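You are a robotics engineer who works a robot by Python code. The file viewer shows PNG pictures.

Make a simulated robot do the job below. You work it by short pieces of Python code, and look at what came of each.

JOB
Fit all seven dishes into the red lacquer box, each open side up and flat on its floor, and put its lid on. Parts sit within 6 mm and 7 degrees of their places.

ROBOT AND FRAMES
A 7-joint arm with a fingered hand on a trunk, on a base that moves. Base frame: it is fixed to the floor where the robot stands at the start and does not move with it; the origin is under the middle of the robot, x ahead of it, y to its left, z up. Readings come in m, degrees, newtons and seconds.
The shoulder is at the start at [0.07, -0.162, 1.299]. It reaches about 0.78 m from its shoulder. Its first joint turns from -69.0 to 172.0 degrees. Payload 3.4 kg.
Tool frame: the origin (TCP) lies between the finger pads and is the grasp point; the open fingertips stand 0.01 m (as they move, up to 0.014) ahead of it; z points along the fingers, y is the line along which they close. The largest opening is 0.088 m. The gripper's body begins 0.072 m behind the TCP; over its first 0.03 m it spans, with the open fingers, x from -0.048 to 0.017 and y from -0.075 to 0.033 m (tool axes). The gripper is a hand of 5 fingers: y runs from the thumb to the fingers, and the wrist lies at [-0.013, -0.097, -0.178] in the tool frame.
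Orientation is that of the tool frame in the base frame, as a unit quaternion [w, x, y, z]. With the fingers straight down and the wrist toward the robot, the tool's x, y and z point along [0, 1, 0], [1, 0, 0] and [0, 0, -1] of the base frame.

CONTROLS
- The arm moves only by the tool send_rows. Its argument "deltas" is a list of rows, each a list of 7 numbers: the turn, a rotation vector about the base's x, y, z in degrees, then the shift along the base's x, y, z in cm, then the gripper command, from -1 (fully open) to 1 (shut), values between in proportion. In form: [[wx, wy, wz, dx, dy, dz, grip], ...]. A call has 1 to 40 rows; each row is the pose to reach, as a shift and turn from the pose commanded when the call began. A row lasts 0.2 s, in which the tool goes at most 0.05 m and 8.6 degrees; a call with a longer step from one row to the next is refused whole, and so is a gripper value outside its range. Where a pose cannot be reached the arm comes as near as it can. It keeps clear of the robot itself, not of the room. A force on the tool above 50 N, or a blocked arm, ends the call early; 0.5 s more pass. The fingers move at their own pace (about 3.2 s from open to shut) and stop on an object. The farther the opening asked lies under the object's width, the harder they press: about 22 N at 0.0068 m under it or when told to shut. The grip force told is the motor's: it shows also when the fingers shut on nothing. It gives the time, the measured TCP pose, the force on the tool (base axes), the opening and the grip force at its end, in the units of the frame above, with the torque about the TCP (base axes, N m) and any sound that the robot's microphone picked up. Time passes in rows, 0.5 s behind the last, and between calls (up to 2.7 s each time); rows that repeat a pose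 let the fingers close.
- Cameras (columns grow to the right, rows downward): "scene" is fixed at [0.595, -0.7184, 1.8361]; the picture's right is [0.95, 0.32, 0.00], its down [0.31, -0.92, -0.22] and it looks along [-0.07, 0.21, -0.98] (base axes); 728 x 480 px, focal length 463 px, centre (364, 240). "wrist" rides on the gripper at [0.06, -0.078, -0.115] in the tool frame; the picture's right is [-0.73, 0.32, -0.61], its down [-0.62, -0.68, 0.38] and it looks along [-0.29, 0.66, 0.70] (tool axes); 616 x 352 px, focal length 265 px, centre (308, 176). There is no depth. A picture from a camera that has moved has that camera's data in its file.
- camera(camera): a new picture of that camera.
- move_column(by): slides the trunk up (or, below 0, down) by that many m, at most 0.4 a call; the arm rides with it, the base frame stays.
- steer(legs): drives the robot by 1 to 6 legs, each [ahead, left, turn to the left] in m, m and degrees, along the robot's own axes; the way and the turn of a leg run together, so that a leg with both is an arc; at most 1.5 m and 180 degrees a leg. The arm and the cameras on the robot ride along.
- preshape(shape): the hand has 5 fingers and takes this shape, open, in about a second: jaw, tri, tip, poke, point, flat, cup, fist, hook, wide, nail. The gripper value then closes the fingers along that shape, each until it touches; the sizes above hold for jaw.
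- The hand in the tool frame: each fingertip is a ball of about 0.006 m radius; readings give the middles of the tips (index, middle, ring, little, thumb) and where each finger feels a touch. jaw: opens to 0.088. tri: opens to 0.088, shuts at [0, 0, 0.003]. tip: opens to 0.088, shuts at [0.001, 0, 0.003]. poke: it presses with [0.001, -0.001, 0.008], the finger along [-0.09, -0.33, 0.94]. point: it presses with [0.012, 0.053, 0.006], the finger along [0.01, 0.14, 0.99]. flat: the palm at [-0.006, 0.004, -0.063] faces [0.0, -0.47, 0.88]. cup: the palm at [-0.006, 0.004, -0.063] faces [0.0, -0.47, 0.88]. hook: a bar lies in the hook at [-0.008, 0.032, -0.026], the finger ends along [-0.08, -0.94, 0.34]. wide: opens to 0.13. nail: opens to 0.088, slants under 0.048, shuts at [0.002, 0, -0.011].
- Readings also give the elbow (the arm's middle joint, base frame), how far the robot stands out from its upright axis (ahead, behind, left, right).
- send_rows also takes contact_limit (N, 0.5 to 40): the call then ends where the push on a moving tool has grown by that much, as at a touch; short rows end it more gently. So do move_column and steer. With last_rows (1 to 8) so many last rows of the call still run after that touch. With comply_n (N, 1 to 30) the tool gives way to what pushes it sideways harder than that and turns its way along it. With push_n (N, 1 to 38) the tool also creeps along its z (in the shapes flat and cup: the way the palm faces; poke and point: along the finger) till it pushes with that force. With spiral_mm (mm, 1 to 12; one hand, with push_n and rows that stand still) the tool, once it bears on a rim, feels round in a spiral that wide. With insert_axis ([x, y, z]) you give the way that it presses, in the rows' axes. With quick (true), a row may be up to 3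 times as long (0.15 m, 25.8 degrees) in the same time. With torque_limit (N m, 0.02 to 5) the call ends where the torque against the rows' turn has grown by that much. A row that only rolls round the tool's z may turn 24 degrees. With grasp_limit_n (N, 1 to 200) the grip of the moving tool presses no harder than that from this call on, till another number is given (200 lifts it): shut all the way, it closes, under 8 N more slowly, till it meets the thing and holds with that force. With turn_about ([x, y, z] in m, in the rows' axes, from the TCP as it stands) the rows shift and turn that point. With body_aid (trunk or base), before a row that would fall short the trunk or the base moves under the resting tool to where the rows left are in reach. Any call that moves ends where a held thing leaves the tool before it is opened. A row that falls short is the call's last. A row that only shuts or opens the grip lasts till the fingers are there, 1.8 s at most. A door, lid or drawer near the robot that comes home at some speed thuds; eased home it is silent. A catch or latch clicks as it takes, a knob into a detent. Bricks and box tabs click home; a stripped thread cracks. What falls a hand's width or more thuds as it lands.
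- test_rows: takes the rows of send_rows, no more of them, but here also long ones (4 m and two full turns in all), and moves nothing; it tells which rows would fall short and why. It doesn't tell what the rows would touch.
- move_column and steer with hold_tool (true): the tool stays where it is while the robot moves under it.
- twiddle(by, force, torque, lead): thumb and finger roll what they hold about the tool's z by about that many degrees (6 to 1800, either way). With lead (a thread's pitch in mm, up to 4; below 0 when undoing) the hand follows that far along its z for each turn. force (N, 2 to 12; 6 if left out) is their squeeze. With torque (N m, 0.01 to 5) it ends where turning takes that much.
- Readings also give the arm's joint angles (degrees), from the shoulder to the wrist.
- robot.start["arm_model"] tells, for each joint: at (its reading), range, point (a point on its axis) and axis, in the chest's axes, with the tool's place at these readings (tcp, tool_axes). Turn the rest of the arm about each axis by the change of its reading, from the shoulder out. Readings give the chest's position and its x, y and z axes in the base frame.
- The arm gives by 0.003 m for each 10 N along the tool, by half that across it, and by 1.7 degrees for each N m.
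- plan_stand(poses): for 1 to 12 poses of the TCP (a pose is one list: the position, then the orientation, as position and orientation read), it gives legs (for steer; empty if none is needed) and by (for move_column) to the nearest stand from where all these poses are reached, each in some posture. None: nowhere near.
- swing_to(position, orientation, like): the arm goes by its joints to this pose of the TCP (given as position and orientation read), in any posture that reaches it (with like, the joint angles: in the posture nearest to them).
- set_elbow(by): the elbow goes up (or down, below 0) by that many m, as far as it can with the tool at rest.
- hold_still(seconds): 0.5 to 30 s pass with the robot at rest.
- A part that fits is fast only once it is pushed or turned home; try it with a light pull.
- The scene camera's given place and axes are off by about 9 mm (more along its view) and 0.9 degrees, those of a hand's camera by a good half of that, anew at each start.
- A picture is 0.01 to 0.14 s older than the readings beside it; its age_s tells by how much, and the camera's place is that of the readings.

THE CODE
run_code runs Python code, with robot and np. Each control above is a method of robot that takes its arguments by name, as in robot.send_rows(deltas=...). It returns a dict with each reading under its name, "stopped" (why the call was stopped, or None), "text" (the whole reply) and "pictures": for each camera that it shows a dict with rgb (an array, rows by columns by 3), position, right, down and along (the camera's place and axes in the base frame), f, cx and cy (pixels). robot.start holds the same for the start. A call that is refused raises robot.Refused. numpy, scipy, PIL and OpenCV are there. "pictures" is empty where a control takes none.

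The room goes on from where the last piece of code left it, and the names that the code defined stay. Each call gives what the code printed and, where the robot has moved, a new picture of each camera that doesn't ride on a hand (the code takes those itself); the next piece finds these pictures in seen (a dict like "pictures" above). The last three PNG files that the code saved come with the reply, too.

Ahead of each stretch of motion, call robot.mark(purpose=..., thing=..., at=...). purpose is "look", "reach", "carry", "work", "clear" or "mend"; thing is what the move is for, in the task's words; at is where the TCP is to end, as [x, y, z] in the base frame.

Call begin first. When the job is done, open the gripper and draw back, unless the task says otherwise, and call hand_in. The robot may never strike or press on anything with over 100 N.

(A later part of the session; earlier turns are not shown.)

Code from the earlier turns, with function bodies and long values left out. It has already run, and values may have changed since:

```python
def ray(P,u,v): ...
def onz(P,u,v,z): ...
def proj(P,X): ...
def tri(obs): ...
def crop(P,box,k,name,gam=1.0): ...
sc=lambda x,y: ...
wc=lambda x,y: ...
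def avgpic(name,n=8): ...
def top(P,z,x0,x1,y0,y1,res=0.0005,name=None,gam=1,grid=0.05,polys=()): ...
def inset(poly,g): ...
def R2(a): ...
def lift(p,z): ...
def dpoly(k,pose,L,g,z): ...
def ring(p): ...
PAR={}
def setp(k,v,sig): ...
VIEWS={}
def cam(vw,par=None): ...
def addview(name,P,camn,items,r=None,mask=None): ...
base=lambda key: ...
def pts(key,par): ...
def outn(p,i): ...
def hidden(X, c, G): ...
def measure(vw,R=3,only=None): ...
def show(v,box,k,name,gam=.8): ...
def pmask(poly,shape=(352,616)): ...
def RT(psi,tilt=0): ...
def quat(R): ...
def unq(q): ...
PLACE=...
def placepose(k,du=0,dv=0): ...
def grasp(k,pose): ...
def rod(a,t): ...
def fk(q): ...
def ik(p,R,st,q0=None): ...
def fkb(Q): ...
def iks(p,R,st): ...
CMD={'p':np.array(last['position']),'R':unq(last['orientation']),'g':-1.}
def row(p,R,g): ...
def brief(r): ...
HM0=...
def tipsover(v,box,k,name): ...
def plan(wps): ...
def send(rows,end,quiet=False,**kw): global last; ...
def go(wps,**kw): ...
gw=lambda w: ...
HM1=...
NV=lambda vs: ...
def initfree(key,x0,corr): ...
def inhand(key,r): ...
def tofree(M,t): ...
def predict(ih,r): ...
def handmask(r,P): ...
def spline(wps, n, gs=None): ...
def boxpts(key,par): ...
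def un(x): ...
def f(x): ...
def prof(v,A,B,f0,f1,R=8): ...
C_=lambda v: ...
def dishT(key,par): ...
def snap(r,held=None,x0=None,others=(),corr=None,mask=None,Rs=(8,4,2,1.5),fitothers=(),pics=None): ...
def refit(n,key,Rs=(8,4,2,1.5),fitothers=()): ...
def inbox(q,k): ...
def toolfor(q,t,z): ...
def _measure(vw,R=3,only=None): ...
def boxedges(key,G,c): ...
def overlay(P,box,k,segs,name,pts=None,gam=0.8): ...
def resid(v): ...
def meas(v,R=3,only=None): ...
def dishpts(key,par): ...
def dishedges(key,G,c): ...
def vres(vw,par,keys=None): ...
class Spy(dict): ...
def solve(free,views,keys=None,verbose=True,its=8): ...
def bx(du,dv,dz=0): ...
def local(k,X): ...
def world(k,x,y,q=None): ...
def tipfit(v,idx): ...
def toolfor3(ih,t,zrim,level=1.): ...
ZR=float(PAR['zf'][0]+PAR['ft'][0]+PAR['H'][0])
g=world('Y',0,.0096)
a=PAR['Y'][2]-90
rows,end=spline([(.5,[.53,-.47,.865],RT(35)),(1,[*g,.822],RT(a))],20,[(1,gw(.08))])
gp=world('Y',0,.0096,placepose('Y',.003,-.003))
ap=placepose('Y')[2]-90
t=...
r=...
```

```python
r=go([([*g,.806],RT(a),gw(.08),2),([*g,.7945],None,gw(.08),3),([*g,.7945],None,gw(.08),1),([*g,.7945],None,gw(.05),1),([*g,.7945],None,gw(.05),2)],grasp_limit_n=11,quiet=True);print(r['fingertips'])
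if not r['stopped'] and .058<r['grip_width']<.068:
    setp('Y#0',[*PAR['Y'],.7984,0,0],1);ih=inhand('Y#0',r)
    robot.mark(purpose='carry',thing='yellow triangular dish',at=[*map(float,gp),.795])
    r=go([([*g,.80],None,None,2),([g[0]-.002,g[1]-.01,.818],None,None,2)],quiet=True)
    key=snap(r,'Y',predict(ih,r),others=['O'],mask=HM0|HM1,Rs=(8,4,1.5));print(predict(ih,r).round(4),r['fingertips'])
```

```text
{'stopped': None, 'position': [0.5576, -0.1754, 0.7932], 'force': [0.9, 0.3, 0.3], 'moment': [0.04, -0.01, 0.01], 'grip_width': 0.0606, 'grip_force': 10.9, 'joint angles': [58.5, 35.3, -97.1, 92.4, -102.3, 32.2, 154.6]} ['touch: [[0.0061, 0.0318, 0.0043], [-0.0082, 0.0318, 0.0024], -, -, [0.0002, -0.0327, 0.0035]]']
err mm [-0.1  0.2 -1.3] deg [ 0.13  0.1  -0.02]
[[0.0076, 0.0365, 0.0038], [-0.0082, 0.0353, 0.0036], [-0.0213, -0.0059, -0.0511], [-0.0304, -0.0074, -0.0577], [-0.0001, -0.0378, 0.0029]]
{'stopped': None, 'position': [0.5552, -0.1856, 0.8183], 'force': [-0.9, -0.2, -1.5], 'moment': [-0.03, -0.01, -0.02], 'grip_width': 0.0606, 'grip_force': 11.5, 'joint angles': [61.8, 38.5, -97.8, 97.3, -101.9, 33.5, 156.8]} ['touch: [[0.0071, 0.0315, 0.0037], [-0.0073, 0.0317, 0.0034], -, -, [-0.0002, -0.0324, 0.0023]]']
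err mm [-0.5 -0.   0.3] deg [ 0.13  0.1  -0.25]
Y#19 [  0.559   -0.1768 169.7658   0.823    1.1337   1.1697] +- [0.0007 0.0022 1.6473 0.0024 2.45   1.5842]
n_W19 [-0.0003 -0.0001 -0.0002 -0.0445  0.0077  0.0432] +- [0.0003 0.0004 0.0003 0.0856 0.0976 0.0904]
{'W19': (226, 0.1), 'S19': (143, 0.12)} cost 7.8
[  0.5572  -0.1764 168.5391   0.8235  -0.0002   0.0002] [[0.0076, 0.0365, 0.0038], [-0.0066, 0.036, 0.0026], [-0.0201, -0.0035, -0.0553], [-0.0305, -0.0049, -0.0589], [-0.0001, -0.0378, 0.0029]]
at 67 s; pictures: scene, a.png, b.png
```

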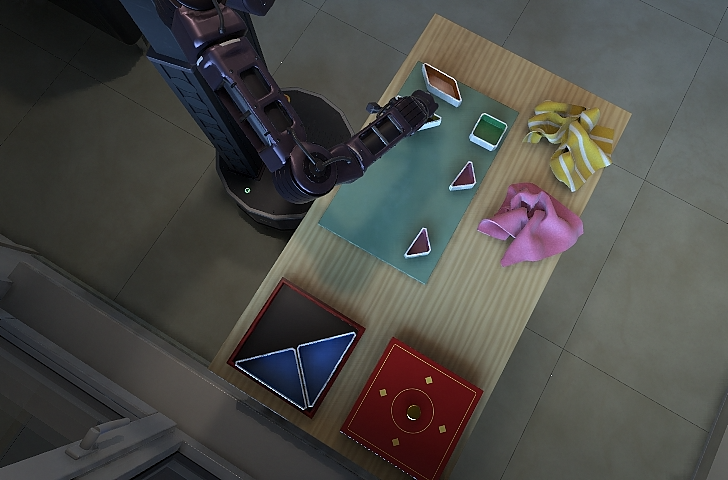

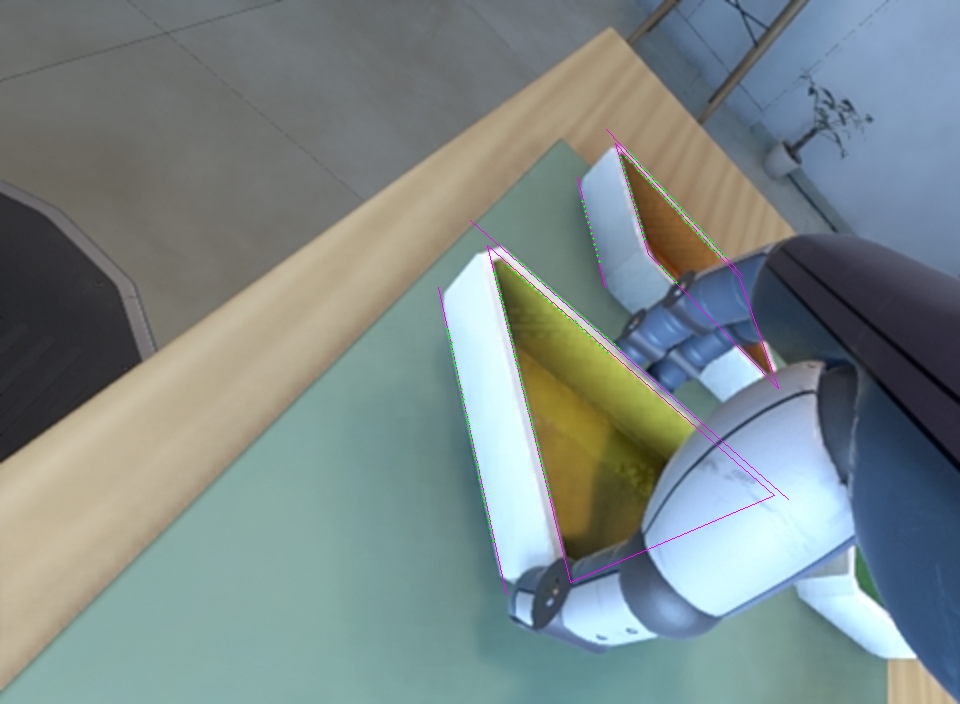

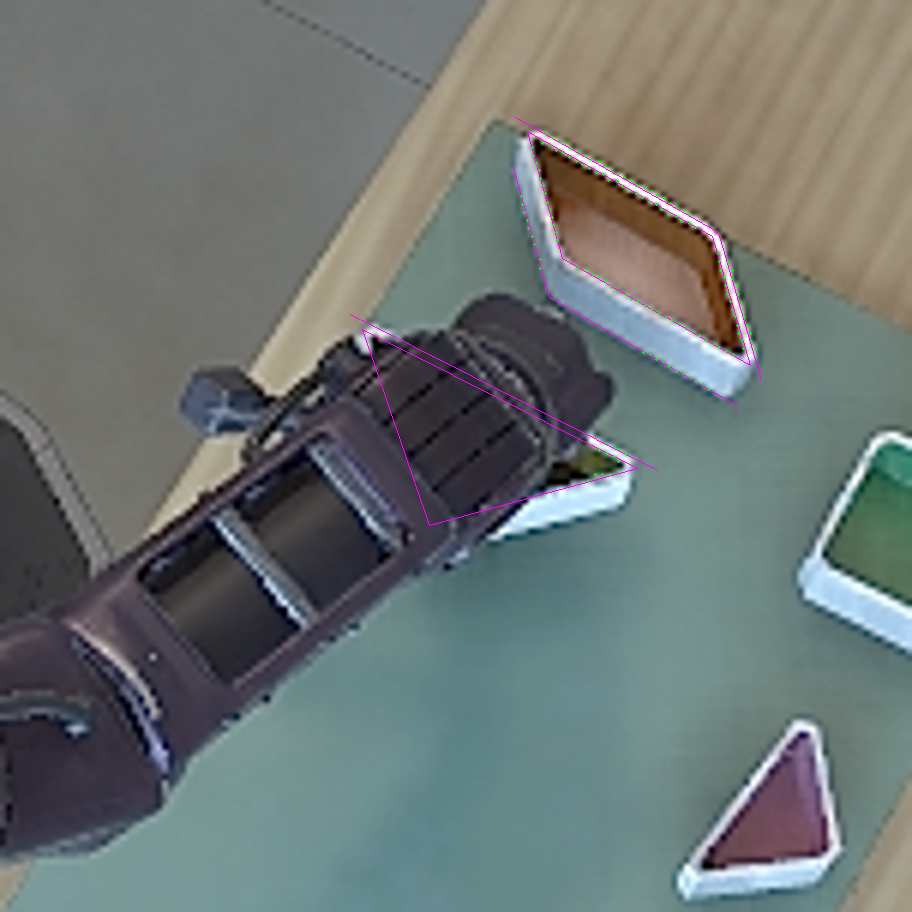

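```python
ih=inhand('Y#0',VIEWS['W19']['r']) if False else ih
tg=placepose('Y',.003,-.003);pt,Rt=toolfor3(ih,tg,ZR+.024)
def tryspline(cands,n,after=(),gs=None):
    for w in cands:
        rows,end=spline(w,n,gs);A=np.diff(np.r_[np.zeros((1,7)),rows],axis=0)
        if np.linalg.norm(A[:,:3],axis=1).max()>8.5 or np.linalg.norm(A[:,3:6],axis=1).max()>4.9: print('too fast',np.linalg.norm(A[:,:3],axis=1).max(),np.linalg.norm(A[:,3:6],axis=1).max());continue
        t=robot.test_rows(deltas=rows+[row(p_,R_,end[2]) for p_,R_ in after])['text'].split('\n')[0];print(t)
        if t.startswith('every'): return rows,end
c=tryspline([[(.3,[.53,-.46,.86],RT(a1)),(.6,[.455,-.66,.85],RT(a2)),(1,pt,Rt)] for a1,a2 in((60,18),(65,25))],32,[(pt-[0,0,.03],Rt)])
if c:
    r=send(*c,quiet=True)
    key=snap(r,'Y',predict(ih,r),others=['B@','b@','box'],mask=HM0|HM1,Rs=(6,3,1.5));print(predict(ih,r).round(4),inbox(PAR[key],'Y'),r['fingertips']);resid('W20');resid('S20')
```

```text
every row is in reach
{'stopped': None, 'position': [0.414, -0.6865, 0.8185], 'force': [0.0, -0.5, -1.7], 'moment': [-0.01, 0.03, -0.01], 'grip_width': 0.0593, 'grip_force': 11.3, 'joint angles': [73.4, 92.9, -128.0, 103.1, 15.5, -43.6, 122.2]} ['touch: [[0.0074, 0.0322, 0.003], [-0.0077, 0.0315, 0.0022], -, -, [-0.0003, -0.0327, 0.0016]]']
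err mm [-0.7 -1.7  0.2] deg [ 0.19 -0.03  0.04]
Y#20 [ 0.4183 -0.6941 32.3164  0.8221  0.8081 -1.8248] +- [0.0005 0.0007 1.0273 0.0012 0.4573 1.6809]
n_W20 [ 0.0005 -0.0002  0.0009 -0.1559 -0.1226  0.0598] +- [0.0003 0.0003 0.0003 0.071  0.0841 0.0759]
{'W20': (395, 0.13), 'S20': (835, 0.13)} cost 35.4
[ 0.4188 -0.6946 31.5934  0.8237  0.1947 -0.0288] [ 2.1 -4.4  0.8] [[0.0076, 0.0365, 0.0038], [-0.0084, 0.0362, 0.0024], [-0.0201, -0.0035, -0.0553], [-0.0305, -0.0049, -0.0589], [0.0004, -0.037, 0.0017]]
W20 [('Y#20', 'i', 0, 11, 0.35), ('Y#20', 't', 0, 25, 0.06), ('Y#20', 'i', 1, 44, 0.03), ('Y#20', 'b', 1, 43, -0.01), ('B@', 'i', 0, 17, -0.3), ('B@', 't', 0, 17, 0.07), ('B@', 'i', 1, 14, 0.42), ('b@', 'i', 0, 61, 0.04), ('b@', 't', 0, 62, 0.3), ('b@', 'i', 1, 61, 0.0), ('b@', 'i', 2, 24, 0.28), ('b@', 't', 2, 15, -0.17)]
S20 [('Y#20', 'i', 0, 14, -0.09), ('Y#20', 'i', 1, 18, -0.18), ('Y#20', 't', 1, 19, -0.06), ('B@', 'i', 0, 64, 0.1), ('B@', 't', 0, 65, 0.01), ('B@', 'i', 1, 45, 0.35), ('B@', 'i', 2, 44, -0.24), ('B@', 't', 2, 43, 0.08), ('b@', 'i', 0, 66, -0.11), ('b@', 't', 0, 67, 0.02), ('b@', 'i', 1, 43, -0.21), ('b@', 't', 1, 42, 0.04), ('b@', 'i', 2, 45, 0.09), ('box', 'p', 0, 55, 0.06), ('box', 'p', 1, 70, -0.15), ('box', 'p', 2, 64, 0.05), ('box', 'p', 3, 37, 0.23), ('box', 'w', 3, 33, 0.03)]
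at 74 s; pictures: scene, a.png, b.png
```

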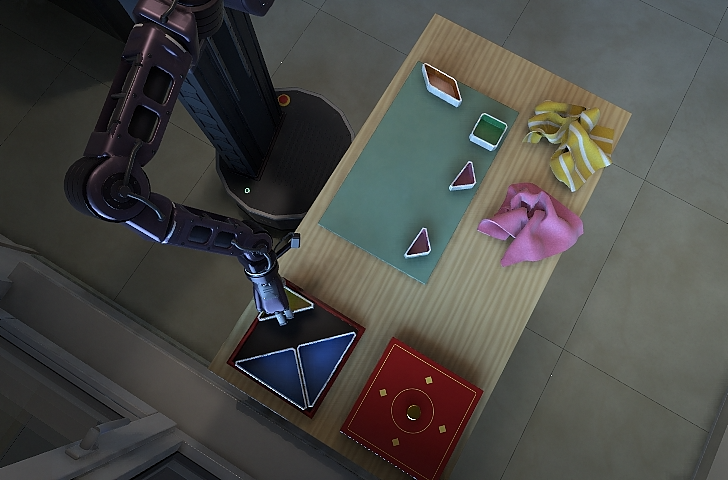

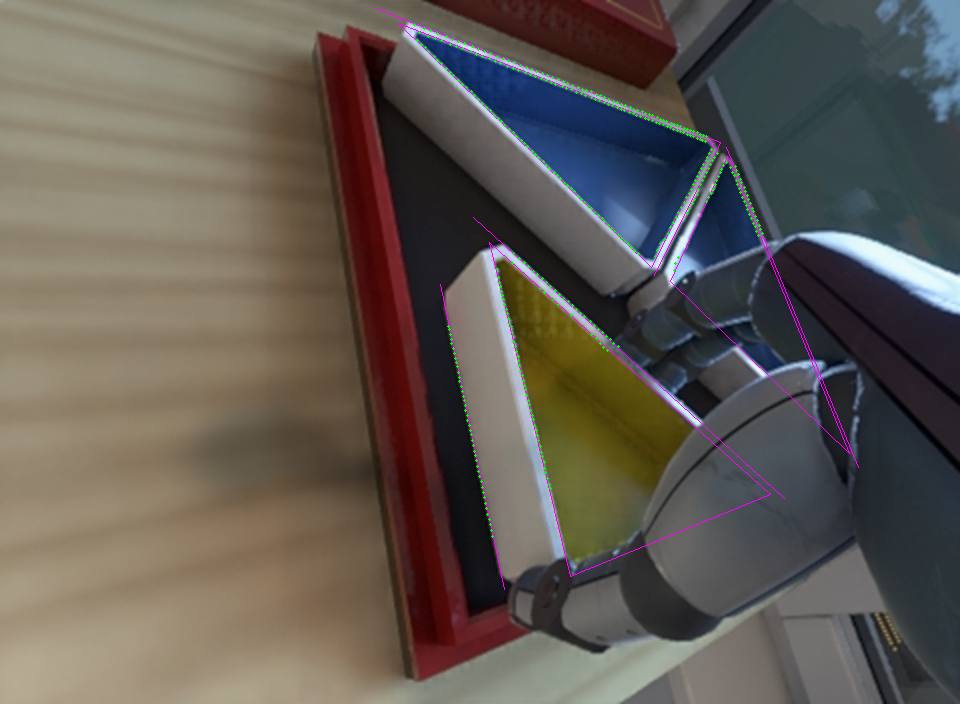

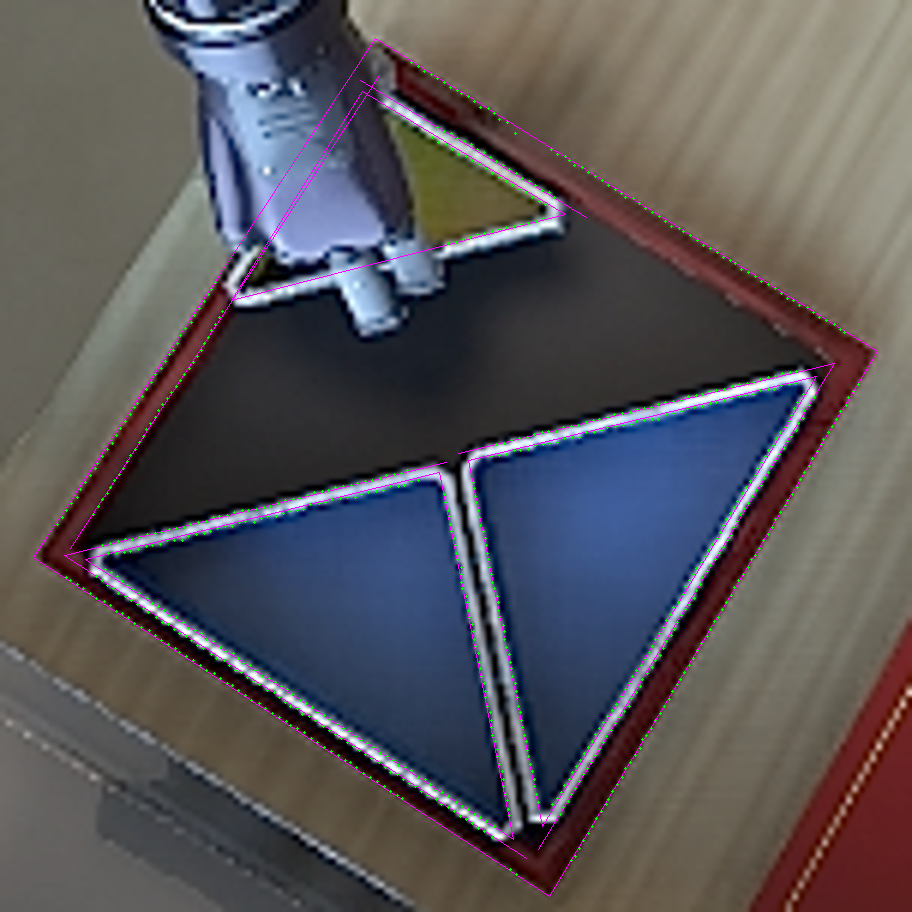

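```python
ih=inhand(key,r)
p1,R1=toolfor(PAR[key],placepose('Y',.002,-.002),.7965);p2,_=toolfor(PAR[key],placepose('Y',-.002,.002),.796)
r=go([([*p1[:2],.811],R1,None,2),(p1,None,None,3),(p2,None,None,4)],contact_limit=3,quiet=True)
key=snap(r,'Y',predict(ih,r),others=['B@','b@','box'],mask=HM0|HM1,Rs=(6,3,1.5));print(predict(ih,r).round(4),inbox(PAR[key],'Y'),r['fingertips'])
```

```text
{'stopped': "stopped in row 9: the force on the tool changed by as much as was asked; the commanded pose now lies on the row's line, as far along as the tool got", 'position': [0.4123, -0.6806, 0.7955], 'force': [0.3, -0.6, -1.4], 'moment': [0.02, 0.03, 0.05], 'grip_width': 0.059, 'grip_force': 10.8, 'joint angles': [70.2, 88.4, -130.1, 100.5, 11.6, -43.5, 131.1]} ['touch: [[0.0074, 0.0328, 0.0037], [-0.0068, 0.0335, 0.0032], -, -, [-0.0003, -0.032, 0.0026]]']
err mm [ 0.  -3.1 -0.5] deg [ 0.31  0.   -0.15]
Y#21 [ 0.4174 -0.6896 31.7596  0.7999  0.6555 -1.0113] +- [0.0007 0.0008 1.2638 0.0013 1.1395 1.8592]
n_W21 [-0.0002 -0.0006  0.0012 -0.1478 -0.1176 -0.0956] +- [0.0003 0.0003 0.0003 0.0681 0.0838 0.0769]
{'W21': (324, 0.15), 'S21': (836, 0.13)} cost 37.3
[ 0.4165 -0.6882 31.3696  0.7991  0.89   -1.8062] [ 0.1 -0.3  0.2] [[0.0074, 0.0369, 0.0023], [-0.0068, 0.0373, 0.0031], [-0.0201, -0.0035, -0.0553], [-0.0305, -0.0049, -0.0589], [-0.0001, -0.0365, 0.0017]]
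at 76 s; pictures: scene, a.png, b.png
```

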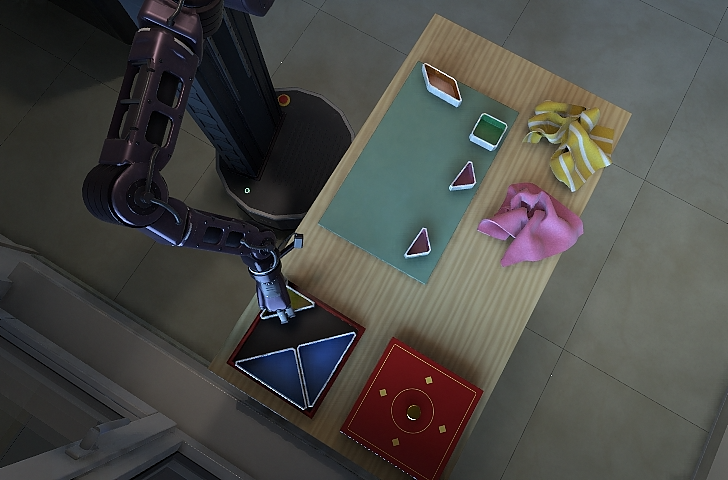

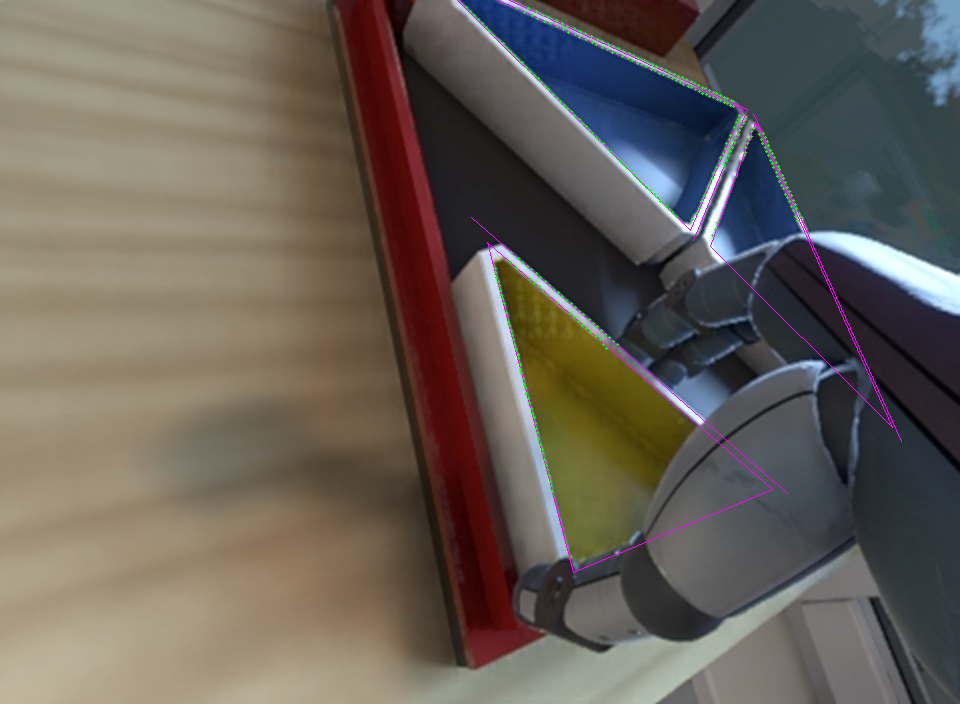

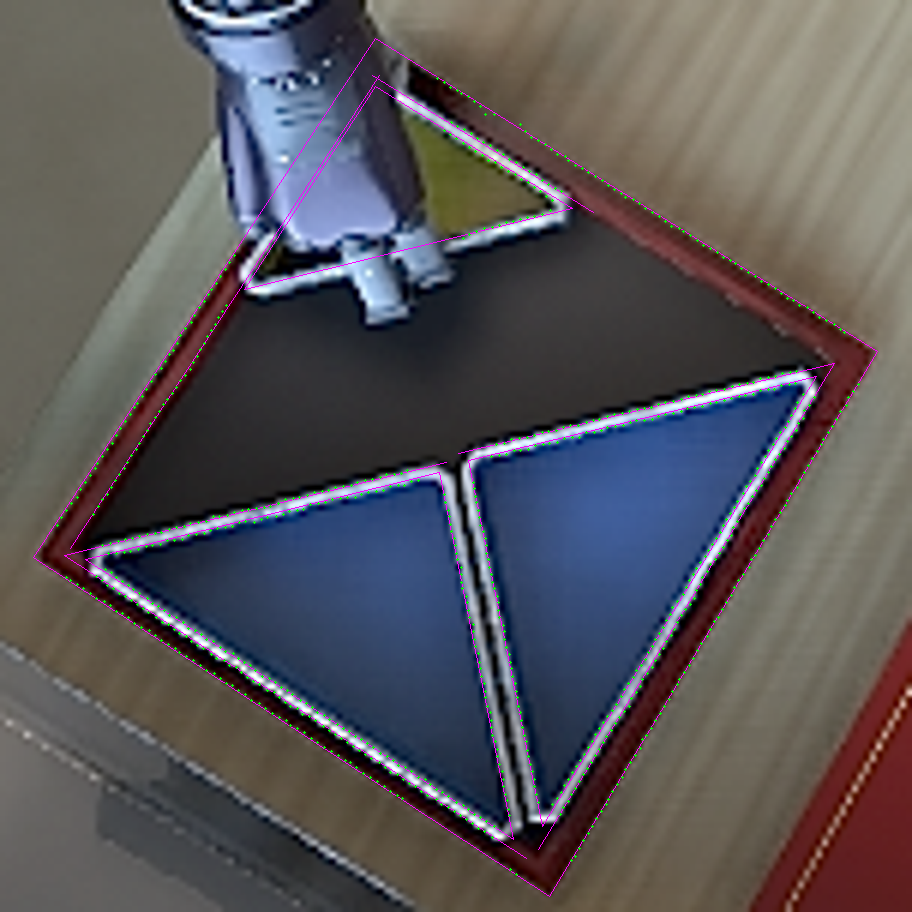

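```python
r=go([(CMD['p']+bx(-.0012,.0016),None,None,2),(CMD['p']+bx(-.0012,.0016),None,None,2)],quiet=True);print(r.get('mean force'))
robot.mark(purpose='clear',thing='yellow triangular dish',at=[*map(float,CMD['p'][:2]),.83])
p0=CMD['p'].copy()
r=go([(p0,None,gw(.076),1),(p0,None,None,1),(p0+[0,0,.022],None,None,2),(p0+[.005,.005,.04],None,None,2)],quiet=True)
setp('Y@',placepose('Y',-.001,.001),[.02,.02,10])
snap(r,others=['B@','b@','Y@','box'],mask=HM0|HM1,fitothers=['Y@'],Rs=(4,2,1.5));print(inbox(PAR['Y@'],'Y'))
```

```text
{'stopped': None, 'position': [0.4122, -0.6801, 0.7957], 'force': [1.2, -3.5, -0.8], 'moment': [0.0, -0.02, 0.11], 'grip_width': 0.0608, 'grip_force': 11.6, 'joint angles': [70.2, 88.4, -130.1, 100.8, 11.6, -43.9, 131.0]} ['touch: [[0.0074, 0.0337, 0.0038], [-0.0077, 0.0344, 0.0032], -, -, [0.0003, -0.0306, 0.0028]]']
err mm [ 0.7 -1.3  0.2] deg [0. 0. 0.]
[2.0, -3.95, -0.64]
{'stopped': None, 'position': [0.4174, -0.6725, 0.8357], 'force': [0.0, 0.1, 0.4], 'moment': [0.01, 0.0, 0.02], 'grip_width': 0.0756, 'grip_force': 0.0, 'joint angles': [73.3, 95.2, -123.7, 108.0, 19.0, -48.3, 118.2]} []
err mm [0.9 1.3 0.2] deg [-0.11 -0.03 -0.03]
Y@ [ 0.4176 -0.6889 31.3307] +- [0.0004 0.0003 0.3129]
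n_W22 [-0.0009 -0.0003  0.     -0.0799  0.0688 -0.1137] +- [0.0003 0.0003 0.0003 0.0724 0.0837 0.0746]
{'W22': (330, 0.2), 'S22': (855, 0.13)} cost 32.7
[ 0.2  0.5 -0.2]
at 80 s; pictures: scene, a.png, b.png
```

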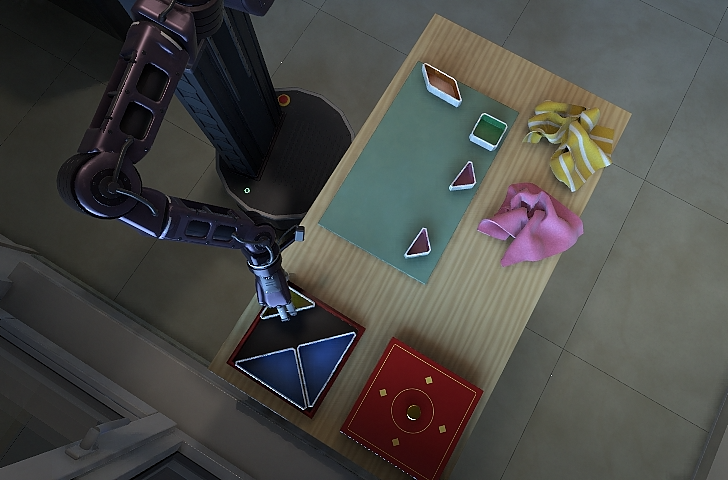

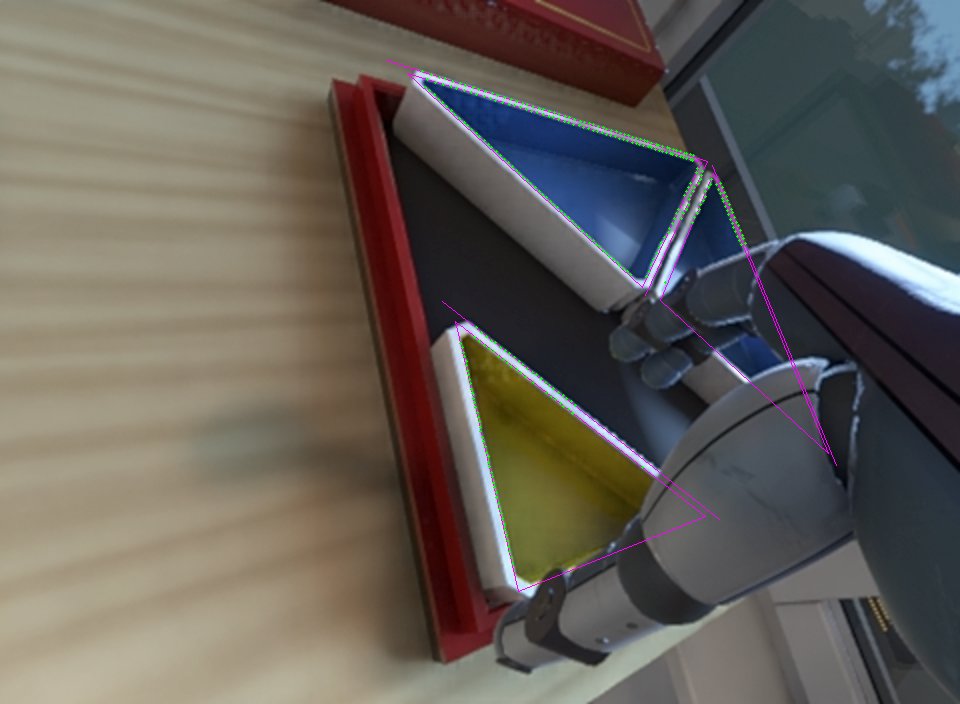

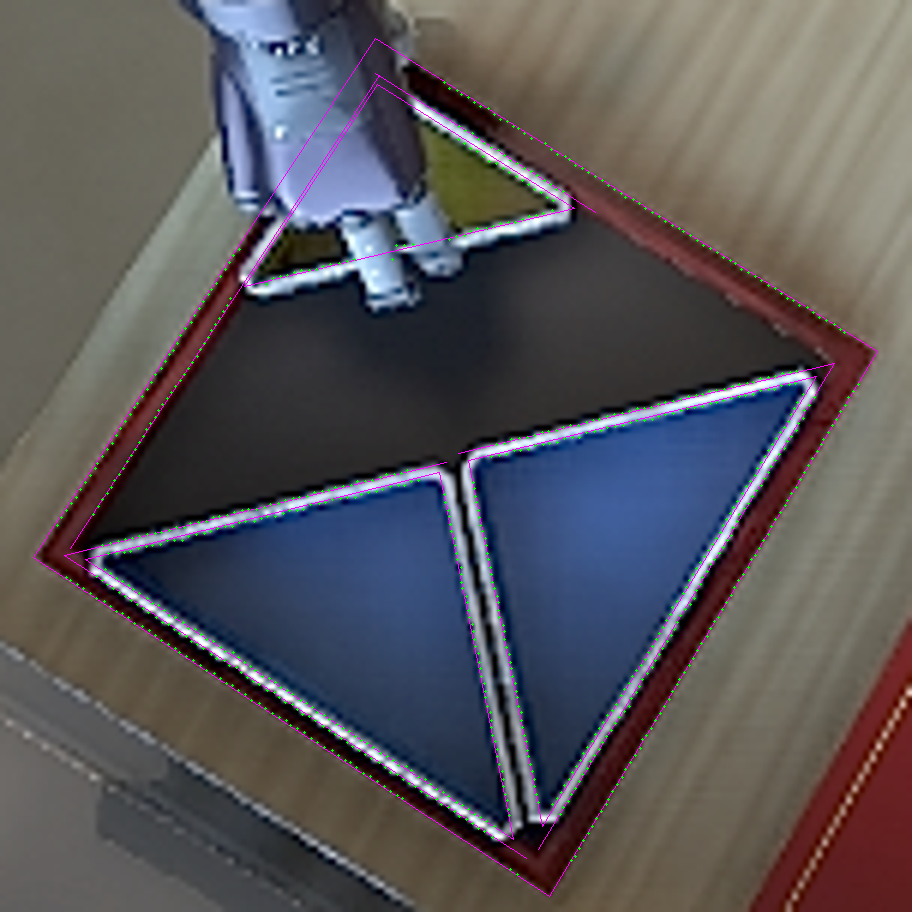

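```python
g=PAR['G'][:2].copy();a=PAR['G'][2];tg=placepose('G',-.003,-.003);gp=tg[:2];ap=tg[2]+90
robot.mark(purpose='reach',thing='green square dish',at=[*map(float,g),.793])
r=robot.move_column(by=-.045,hold_tool=True);print(r['position'],r['joint angles'],r['elbow'])
aft=[([*g,.793],RT(a)),([*g,.84],RT(a)),([.6,-.45,.855],RT(15)),([*gp,.835],RT(ap)),([*gp,.793],RT(ap))]
c=tryspline([[(.45,[.57,-.47,.86],RT(a1)),(1,[*g,.822],RT(a))] for a1 in(-20,-5,15,-35)],22,aft,[(.5,-1),(1,-1)])
if c:
    r=send(*c,quiet=True);print(r['fingertips'],r['elbow'])
    snap(r,others=['G'],mask=HM0,Rs=(5,2,1.5),fitothers=['G'])
    addview('S23b',VIEWS['S23']['P'],'scene',['B@','b@','Y@','box']);meas('S23b',1.5);resid('S23b');show('S23b',(220,270,372,422),6,'c.png')
```

```text
[0.418, -0.6722, 0.8366] [76.4, 102.0, -117.3, 113.9, 26.5, -52.5, 106.1] [0.1578, -0.6242, 1.1839]
every row is in reach
{'stopped': None, 'position': [0.7413, -0.1451, 0.8218], 'force': [0.2, 0.5, 0.0], 'moment': [0.03, -0.01, -0.02], 'grip_width': 0.0869, 'grip_force': 0.1, 'joint angles': [73.5, 8.4, -101.7, 65.2, 40.5, -63.4, 87.5]} []
err mm [ 1.3  1.3 -0.2] deg [ 0.13 -0.34 -0.1 ]
[[0.0065, 0.0479, 0.0026], [-0.0067, 0.0507, 0.0025], [-0.021, -0.0061, -0.0471], [-0.0312, -0.0073, -0.0515], [0.0003, -0.05, 0.0002]] [0.4949, -0.3352, 1.0918]
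G [  0.7388  -0.1481 -11.5362] +- [0.0004 0.0004 0.4416]
n_W23 [ 0.      0.0002 -0.0002 -0.0297 -0.0223 -0.0004] +- [0.0004 0.0004 0.0003 0.0989 0.097  0.1   ]
{'W23': (136, 0.54), 'S23': (13, 0.85)} cost 24.0
S23b [('B@', 'i', 0, 64, 0.09), ('B@', 't', 0, 65, 0.02), ('B@', 'i', 1, 45, 0.35), ('B@', 'i', 2, 44, -0.22), ('B@', 't', 2, 43, 0.03), ('b@', 'i', 0, 66, -0.12), ('b@', 't', 0, 67, 0.05), ('b@', 'i', 1, 43, -0.16), ('b@', 't', 1, 42, 0.03), ('b@', 'i', 2, 45, 0.09), ('Y@', 'i', 0, 40, -0.02), ('Y@', 'i', 1, 26, -0.39), ('Y@', 't', 1, 25, 0.2), ('Y@', 'i', 2, 27, 0.24), ('Y@', 't', 2, 26, -0.4), ('box', 'p', 0, 55, 0.07), ('box', 'p', 1, 70, -0.13), ('box', 'p', 2, 69, 0.02), ('box', 'p', 3, 70, 0.21), ('box', 'w', 3, 35, 0.05)]
at 87 s; pictures: scene, a.png, b.png, c.png
```

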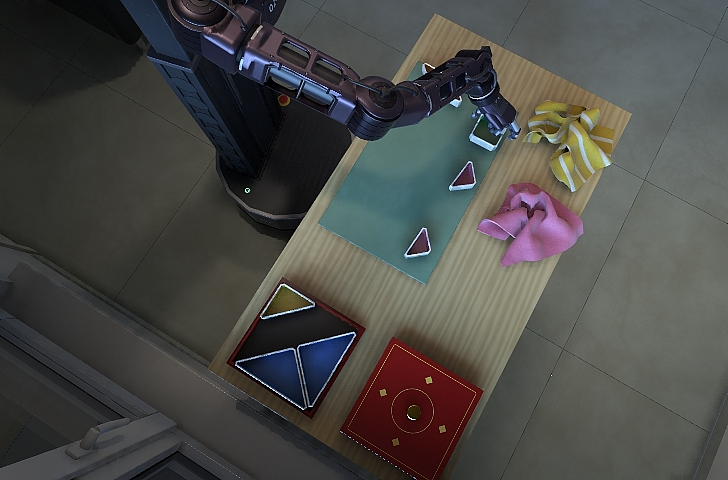

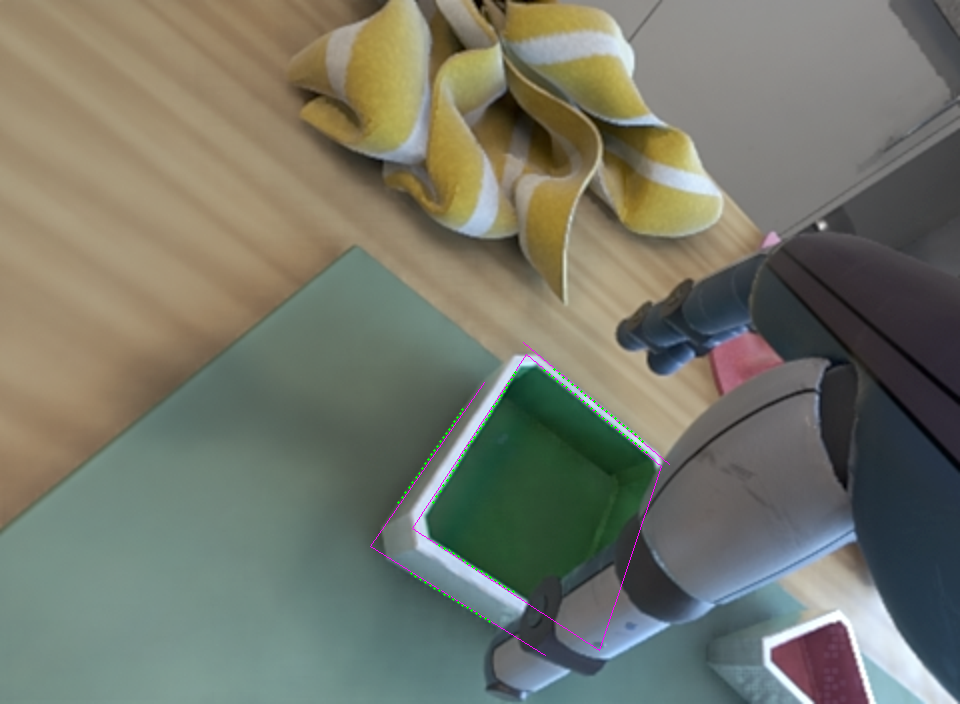

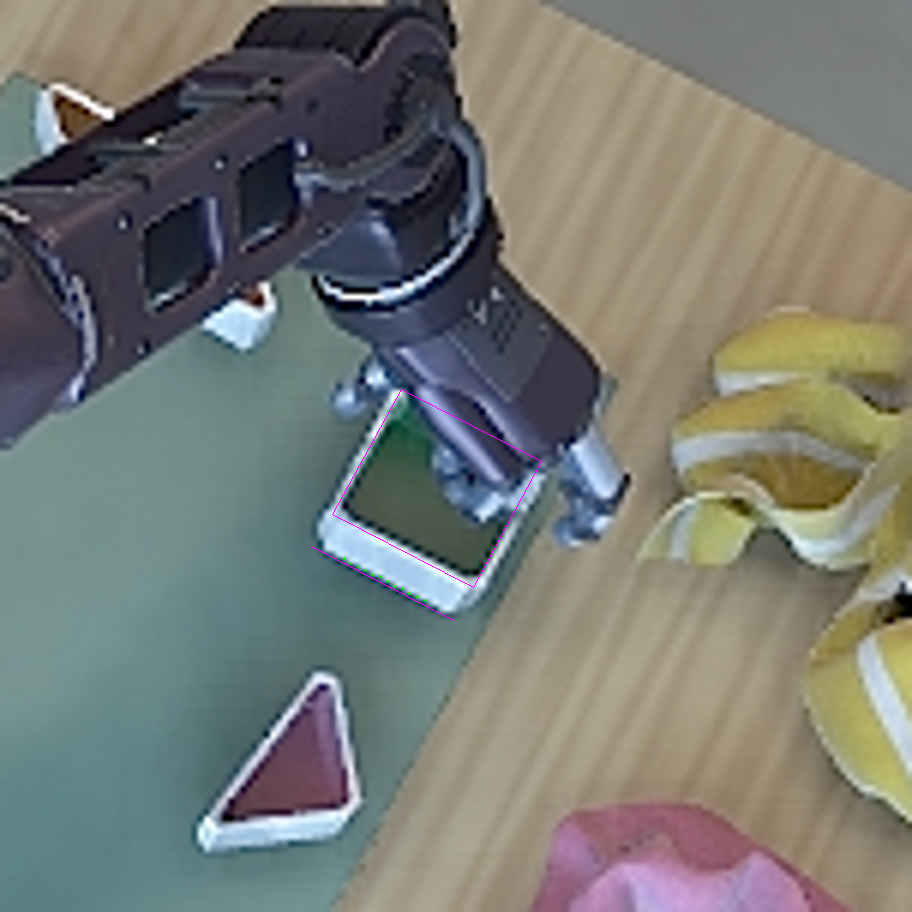

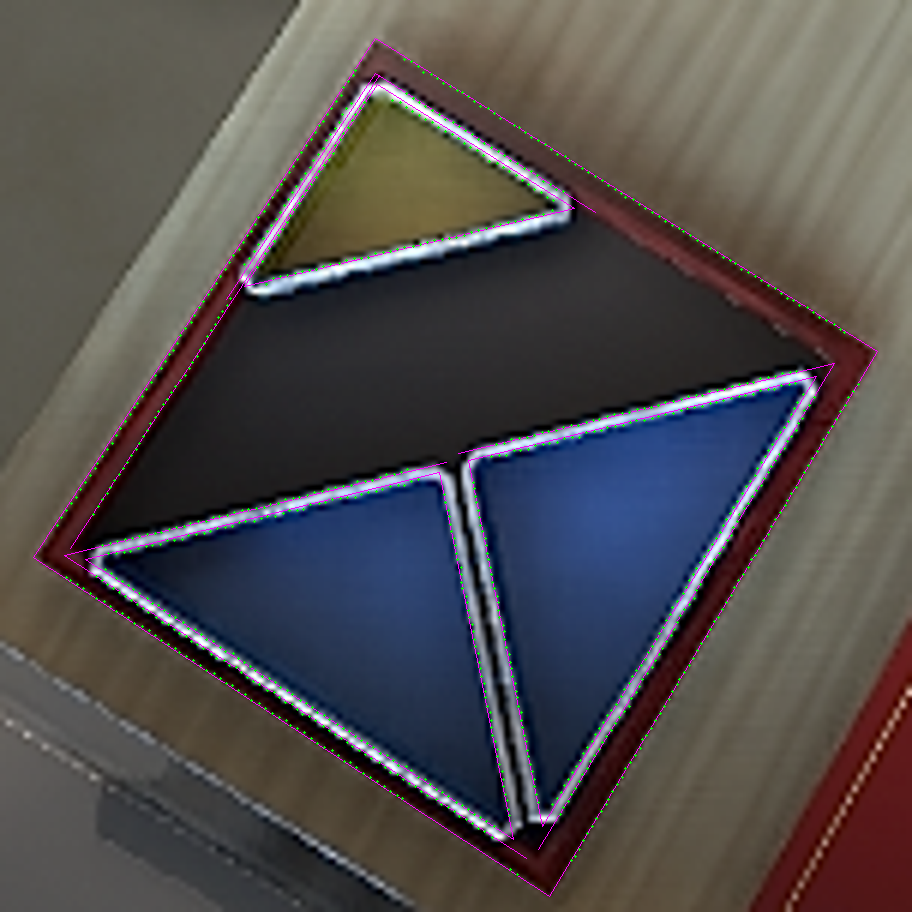

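```python
PAR['G']=np.array([.7394,-.1473,-11.45]);g=PAR['G'][:2].copy();a=PAR['G'][2]
r=go([([*g,.806],RT(a),-1,2),([*g,.792],None,gw(.084),3),([*g,.792],None,gw(.084),1),([*g,.792],None,gw(.055),1),([*g,.792],None,None,2)],grasp_limit_n=11,quiet=True);print(r['fingertips'])
if not r['stopped'] and .062<r['grip_width']<.072:
    setp('G#0',[*PAR['G'],.7984,0,0],1);ih=inhand('G#0',r)
    tg=placepose('G',-.003,-.003);pt,Rt=toolfor3(ih,tg,ZR+.038)
    robot.mark(purpose='carry',thing='green square dish',at=[*map(float,pt[:2]),.793])
    c=tryspline([[(.2,[g[0]-.003,g[1]-.005,.835],RT(a)),(.58,[.6,-.43,.857],RT(a1)),(1,pt,Rt)] for a1 in(15,25,5)],26,[(pt-[0,0,.04],Rt)])
    if c:
        r=send(*c,quiet=True)
        key=snap(r,'G',predict(ih,r),others=['B@','b@','Y@','box'],mask=HM0|HM1,Rs=(6,3,1.5));print(predict(ih,r).round(4),inbox(PAR[key],'G'),r['fingertips']);resid('W24');resid('S24')
```

```text
{'stopped': None, 'position': [0.7397, -0.1454, 0.7928], 'force': [0.7, 0.3, 0.9], 'moment': [0.01, 0.02, 0.02], 'grip_width': 0.0687, 'grip_force': 11.4, 'joint angles': [71.0, 6.6, -104.0, 60.5, 39.3, -59.5, 88.6]} ['touch: [[0.0081, 0.0351, 0.0037], [-0.0079, 0.0347, 0.0029], -, -, [-0.0005, -0.0337, 0.0026]]']
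err mm [0.3 1.9 0.8] deg [ 0.13 -0.34  0.  ]
[[0.0076, 0.0389, 0.0039], [-0.0072, 0.0391, 0.0029], [-0.021, -0.0059, -0.0523], [-0.0309, -0.0058, -0.0567], [-0.0001, -0.0377, 0.0028]]
too fast 10.058866747874447 4.105335188695281
too fast 11.428564124947567 4.105335188695281
too fast 8.68917426724711 4.105335188695281
at 90 s; pictures: scene
```

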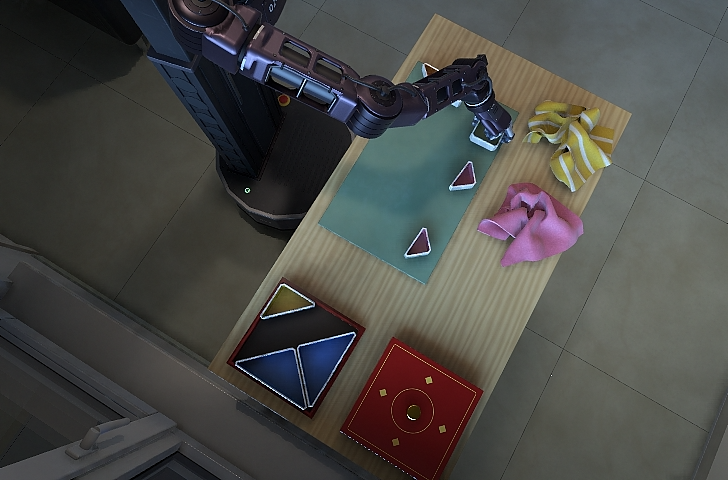

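```python
PLACE['G']=(0,1,45)
tg=placepose('G',-.003,-.003);pt,Rt=toolfor3(ih,tg,ZR+.038)
c=tryspline([[(.2,[g[0]-.003,g[1]-.005,.835],RT(a)),(.58,[.6,-.43,.857],RT(a1)),(1,pt,Rt)] for a1 in(15,25,5)],26,[(pt-[0,0,.04],Rt)])
if c:
    r=send(*c,quiet=True)
    key=snap(r,'G',predict(ih,r),others=['B@','b@','Y@','box'],mask=HM0|HM1,Rs=(6,3,1.5));print(predict(ih,r).round(4),inbox(PAR[key],'G'),r['fingertips']);resid('W24');resid('S24')
```

```text
every row is in reach
{'stopped': None, 'position': [0.4758, -0.7203, 0.8321], 'force': [-0.6, -0.3, -1.3], 'moment': [0.02, -0.01, -0.01], 'grip_width': 0.068, 'grip_force': 11.1, 'joint angles': [65.5, 84.8, -109.1, 54.4, 164.4, -51.6, -100.4]} ['touch: [[0.0066, 0.0346, 0.0038], [-0.0068, 0.0351, 0.0026], -, -, [-0.0005, -0.0349, 0.0033]]']
err mm [1.6 1.7 0.2] deg [ 0.17 -0.12  0.38]
G#24 [ 0.4766 -0.7222 32.6171  0.839   1.6344  0.789 ] +- [0.0003 0.0002 0.4512 0.0006 0.4312 0.3658]
n_W24 [ 0.0017  0.0002  0.0007  0.0569 -0.0234 -0.1431] +- [0.0001 0.0001 0.0003 0.0972 0.0971 0.0823]
{'W24': (361, 0.2), 'S24': (723, 0.16)} cost 56.5
[ 0.4769 -0.7219 31.9417  0.8377  0.1748 -0.1206] [-2.1 -1.4  1.1] [[0.0066, 0.0377, 0.0046], [-0.0072, 0.0391, 0.0029], [-0.0218, -0.0038, -0.0556], [-0.031, -0.0037, -0.0588], [-0.0005, -0.0388, 0.0028]]
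W24 [('G#24', 'i', 1, 6, 0.14), ('G#24', 'i', 2, 32, 0.01), ('G#24', 'b', 2, 7, -0.04), ('G#24', 'i', 3, 11, -0.01), ('G#24', 'b', 3, 13, -0.04), ('Y@', 'i', 0, 61, -0.29), ('Y@', 't', 0, 70, 0.12), ('Y@', 'i', 1, 54, -0.57), ('Y@', 't', 1, 54, 0.21), ('Y@', 'i', 2, 52, 0.16)]
S24 [('G#24', 'i', 2, 9, -0.34), ('B@', 'i', 0, 56, 0.22), ('B@', 't', 0, 60, 0.0), ('B@', 'i', 1, 45, 0.34), ('b@', 'i', 0, 66, -0.12), ('b@', 't', 0, 67, 0.05), ('b@', 'i', 1, 24, -0.16), ('b@', 't', 1, 23, -0.02), ('b@', 'i', 2, 45, 0.08), ('Y@', 'i', 0, 28, 0.34), ('Y@', 'i', 1, 26, -0.39), ('Y@', 't', 1, 24, 0.17), ('Y@', 'i', 2, 21, 0.3), ('Y@', 't', 2, 18, -0.41), ('box', 'p', 0, 51, 0.05), ('box', 'p', 1, 70, -0.13), ('box', 'p', 2, 70, 0.0), ('box', 'p', 3, 19, 0.22)]
at 96 s; pictures: scene, a.png, b.png
```

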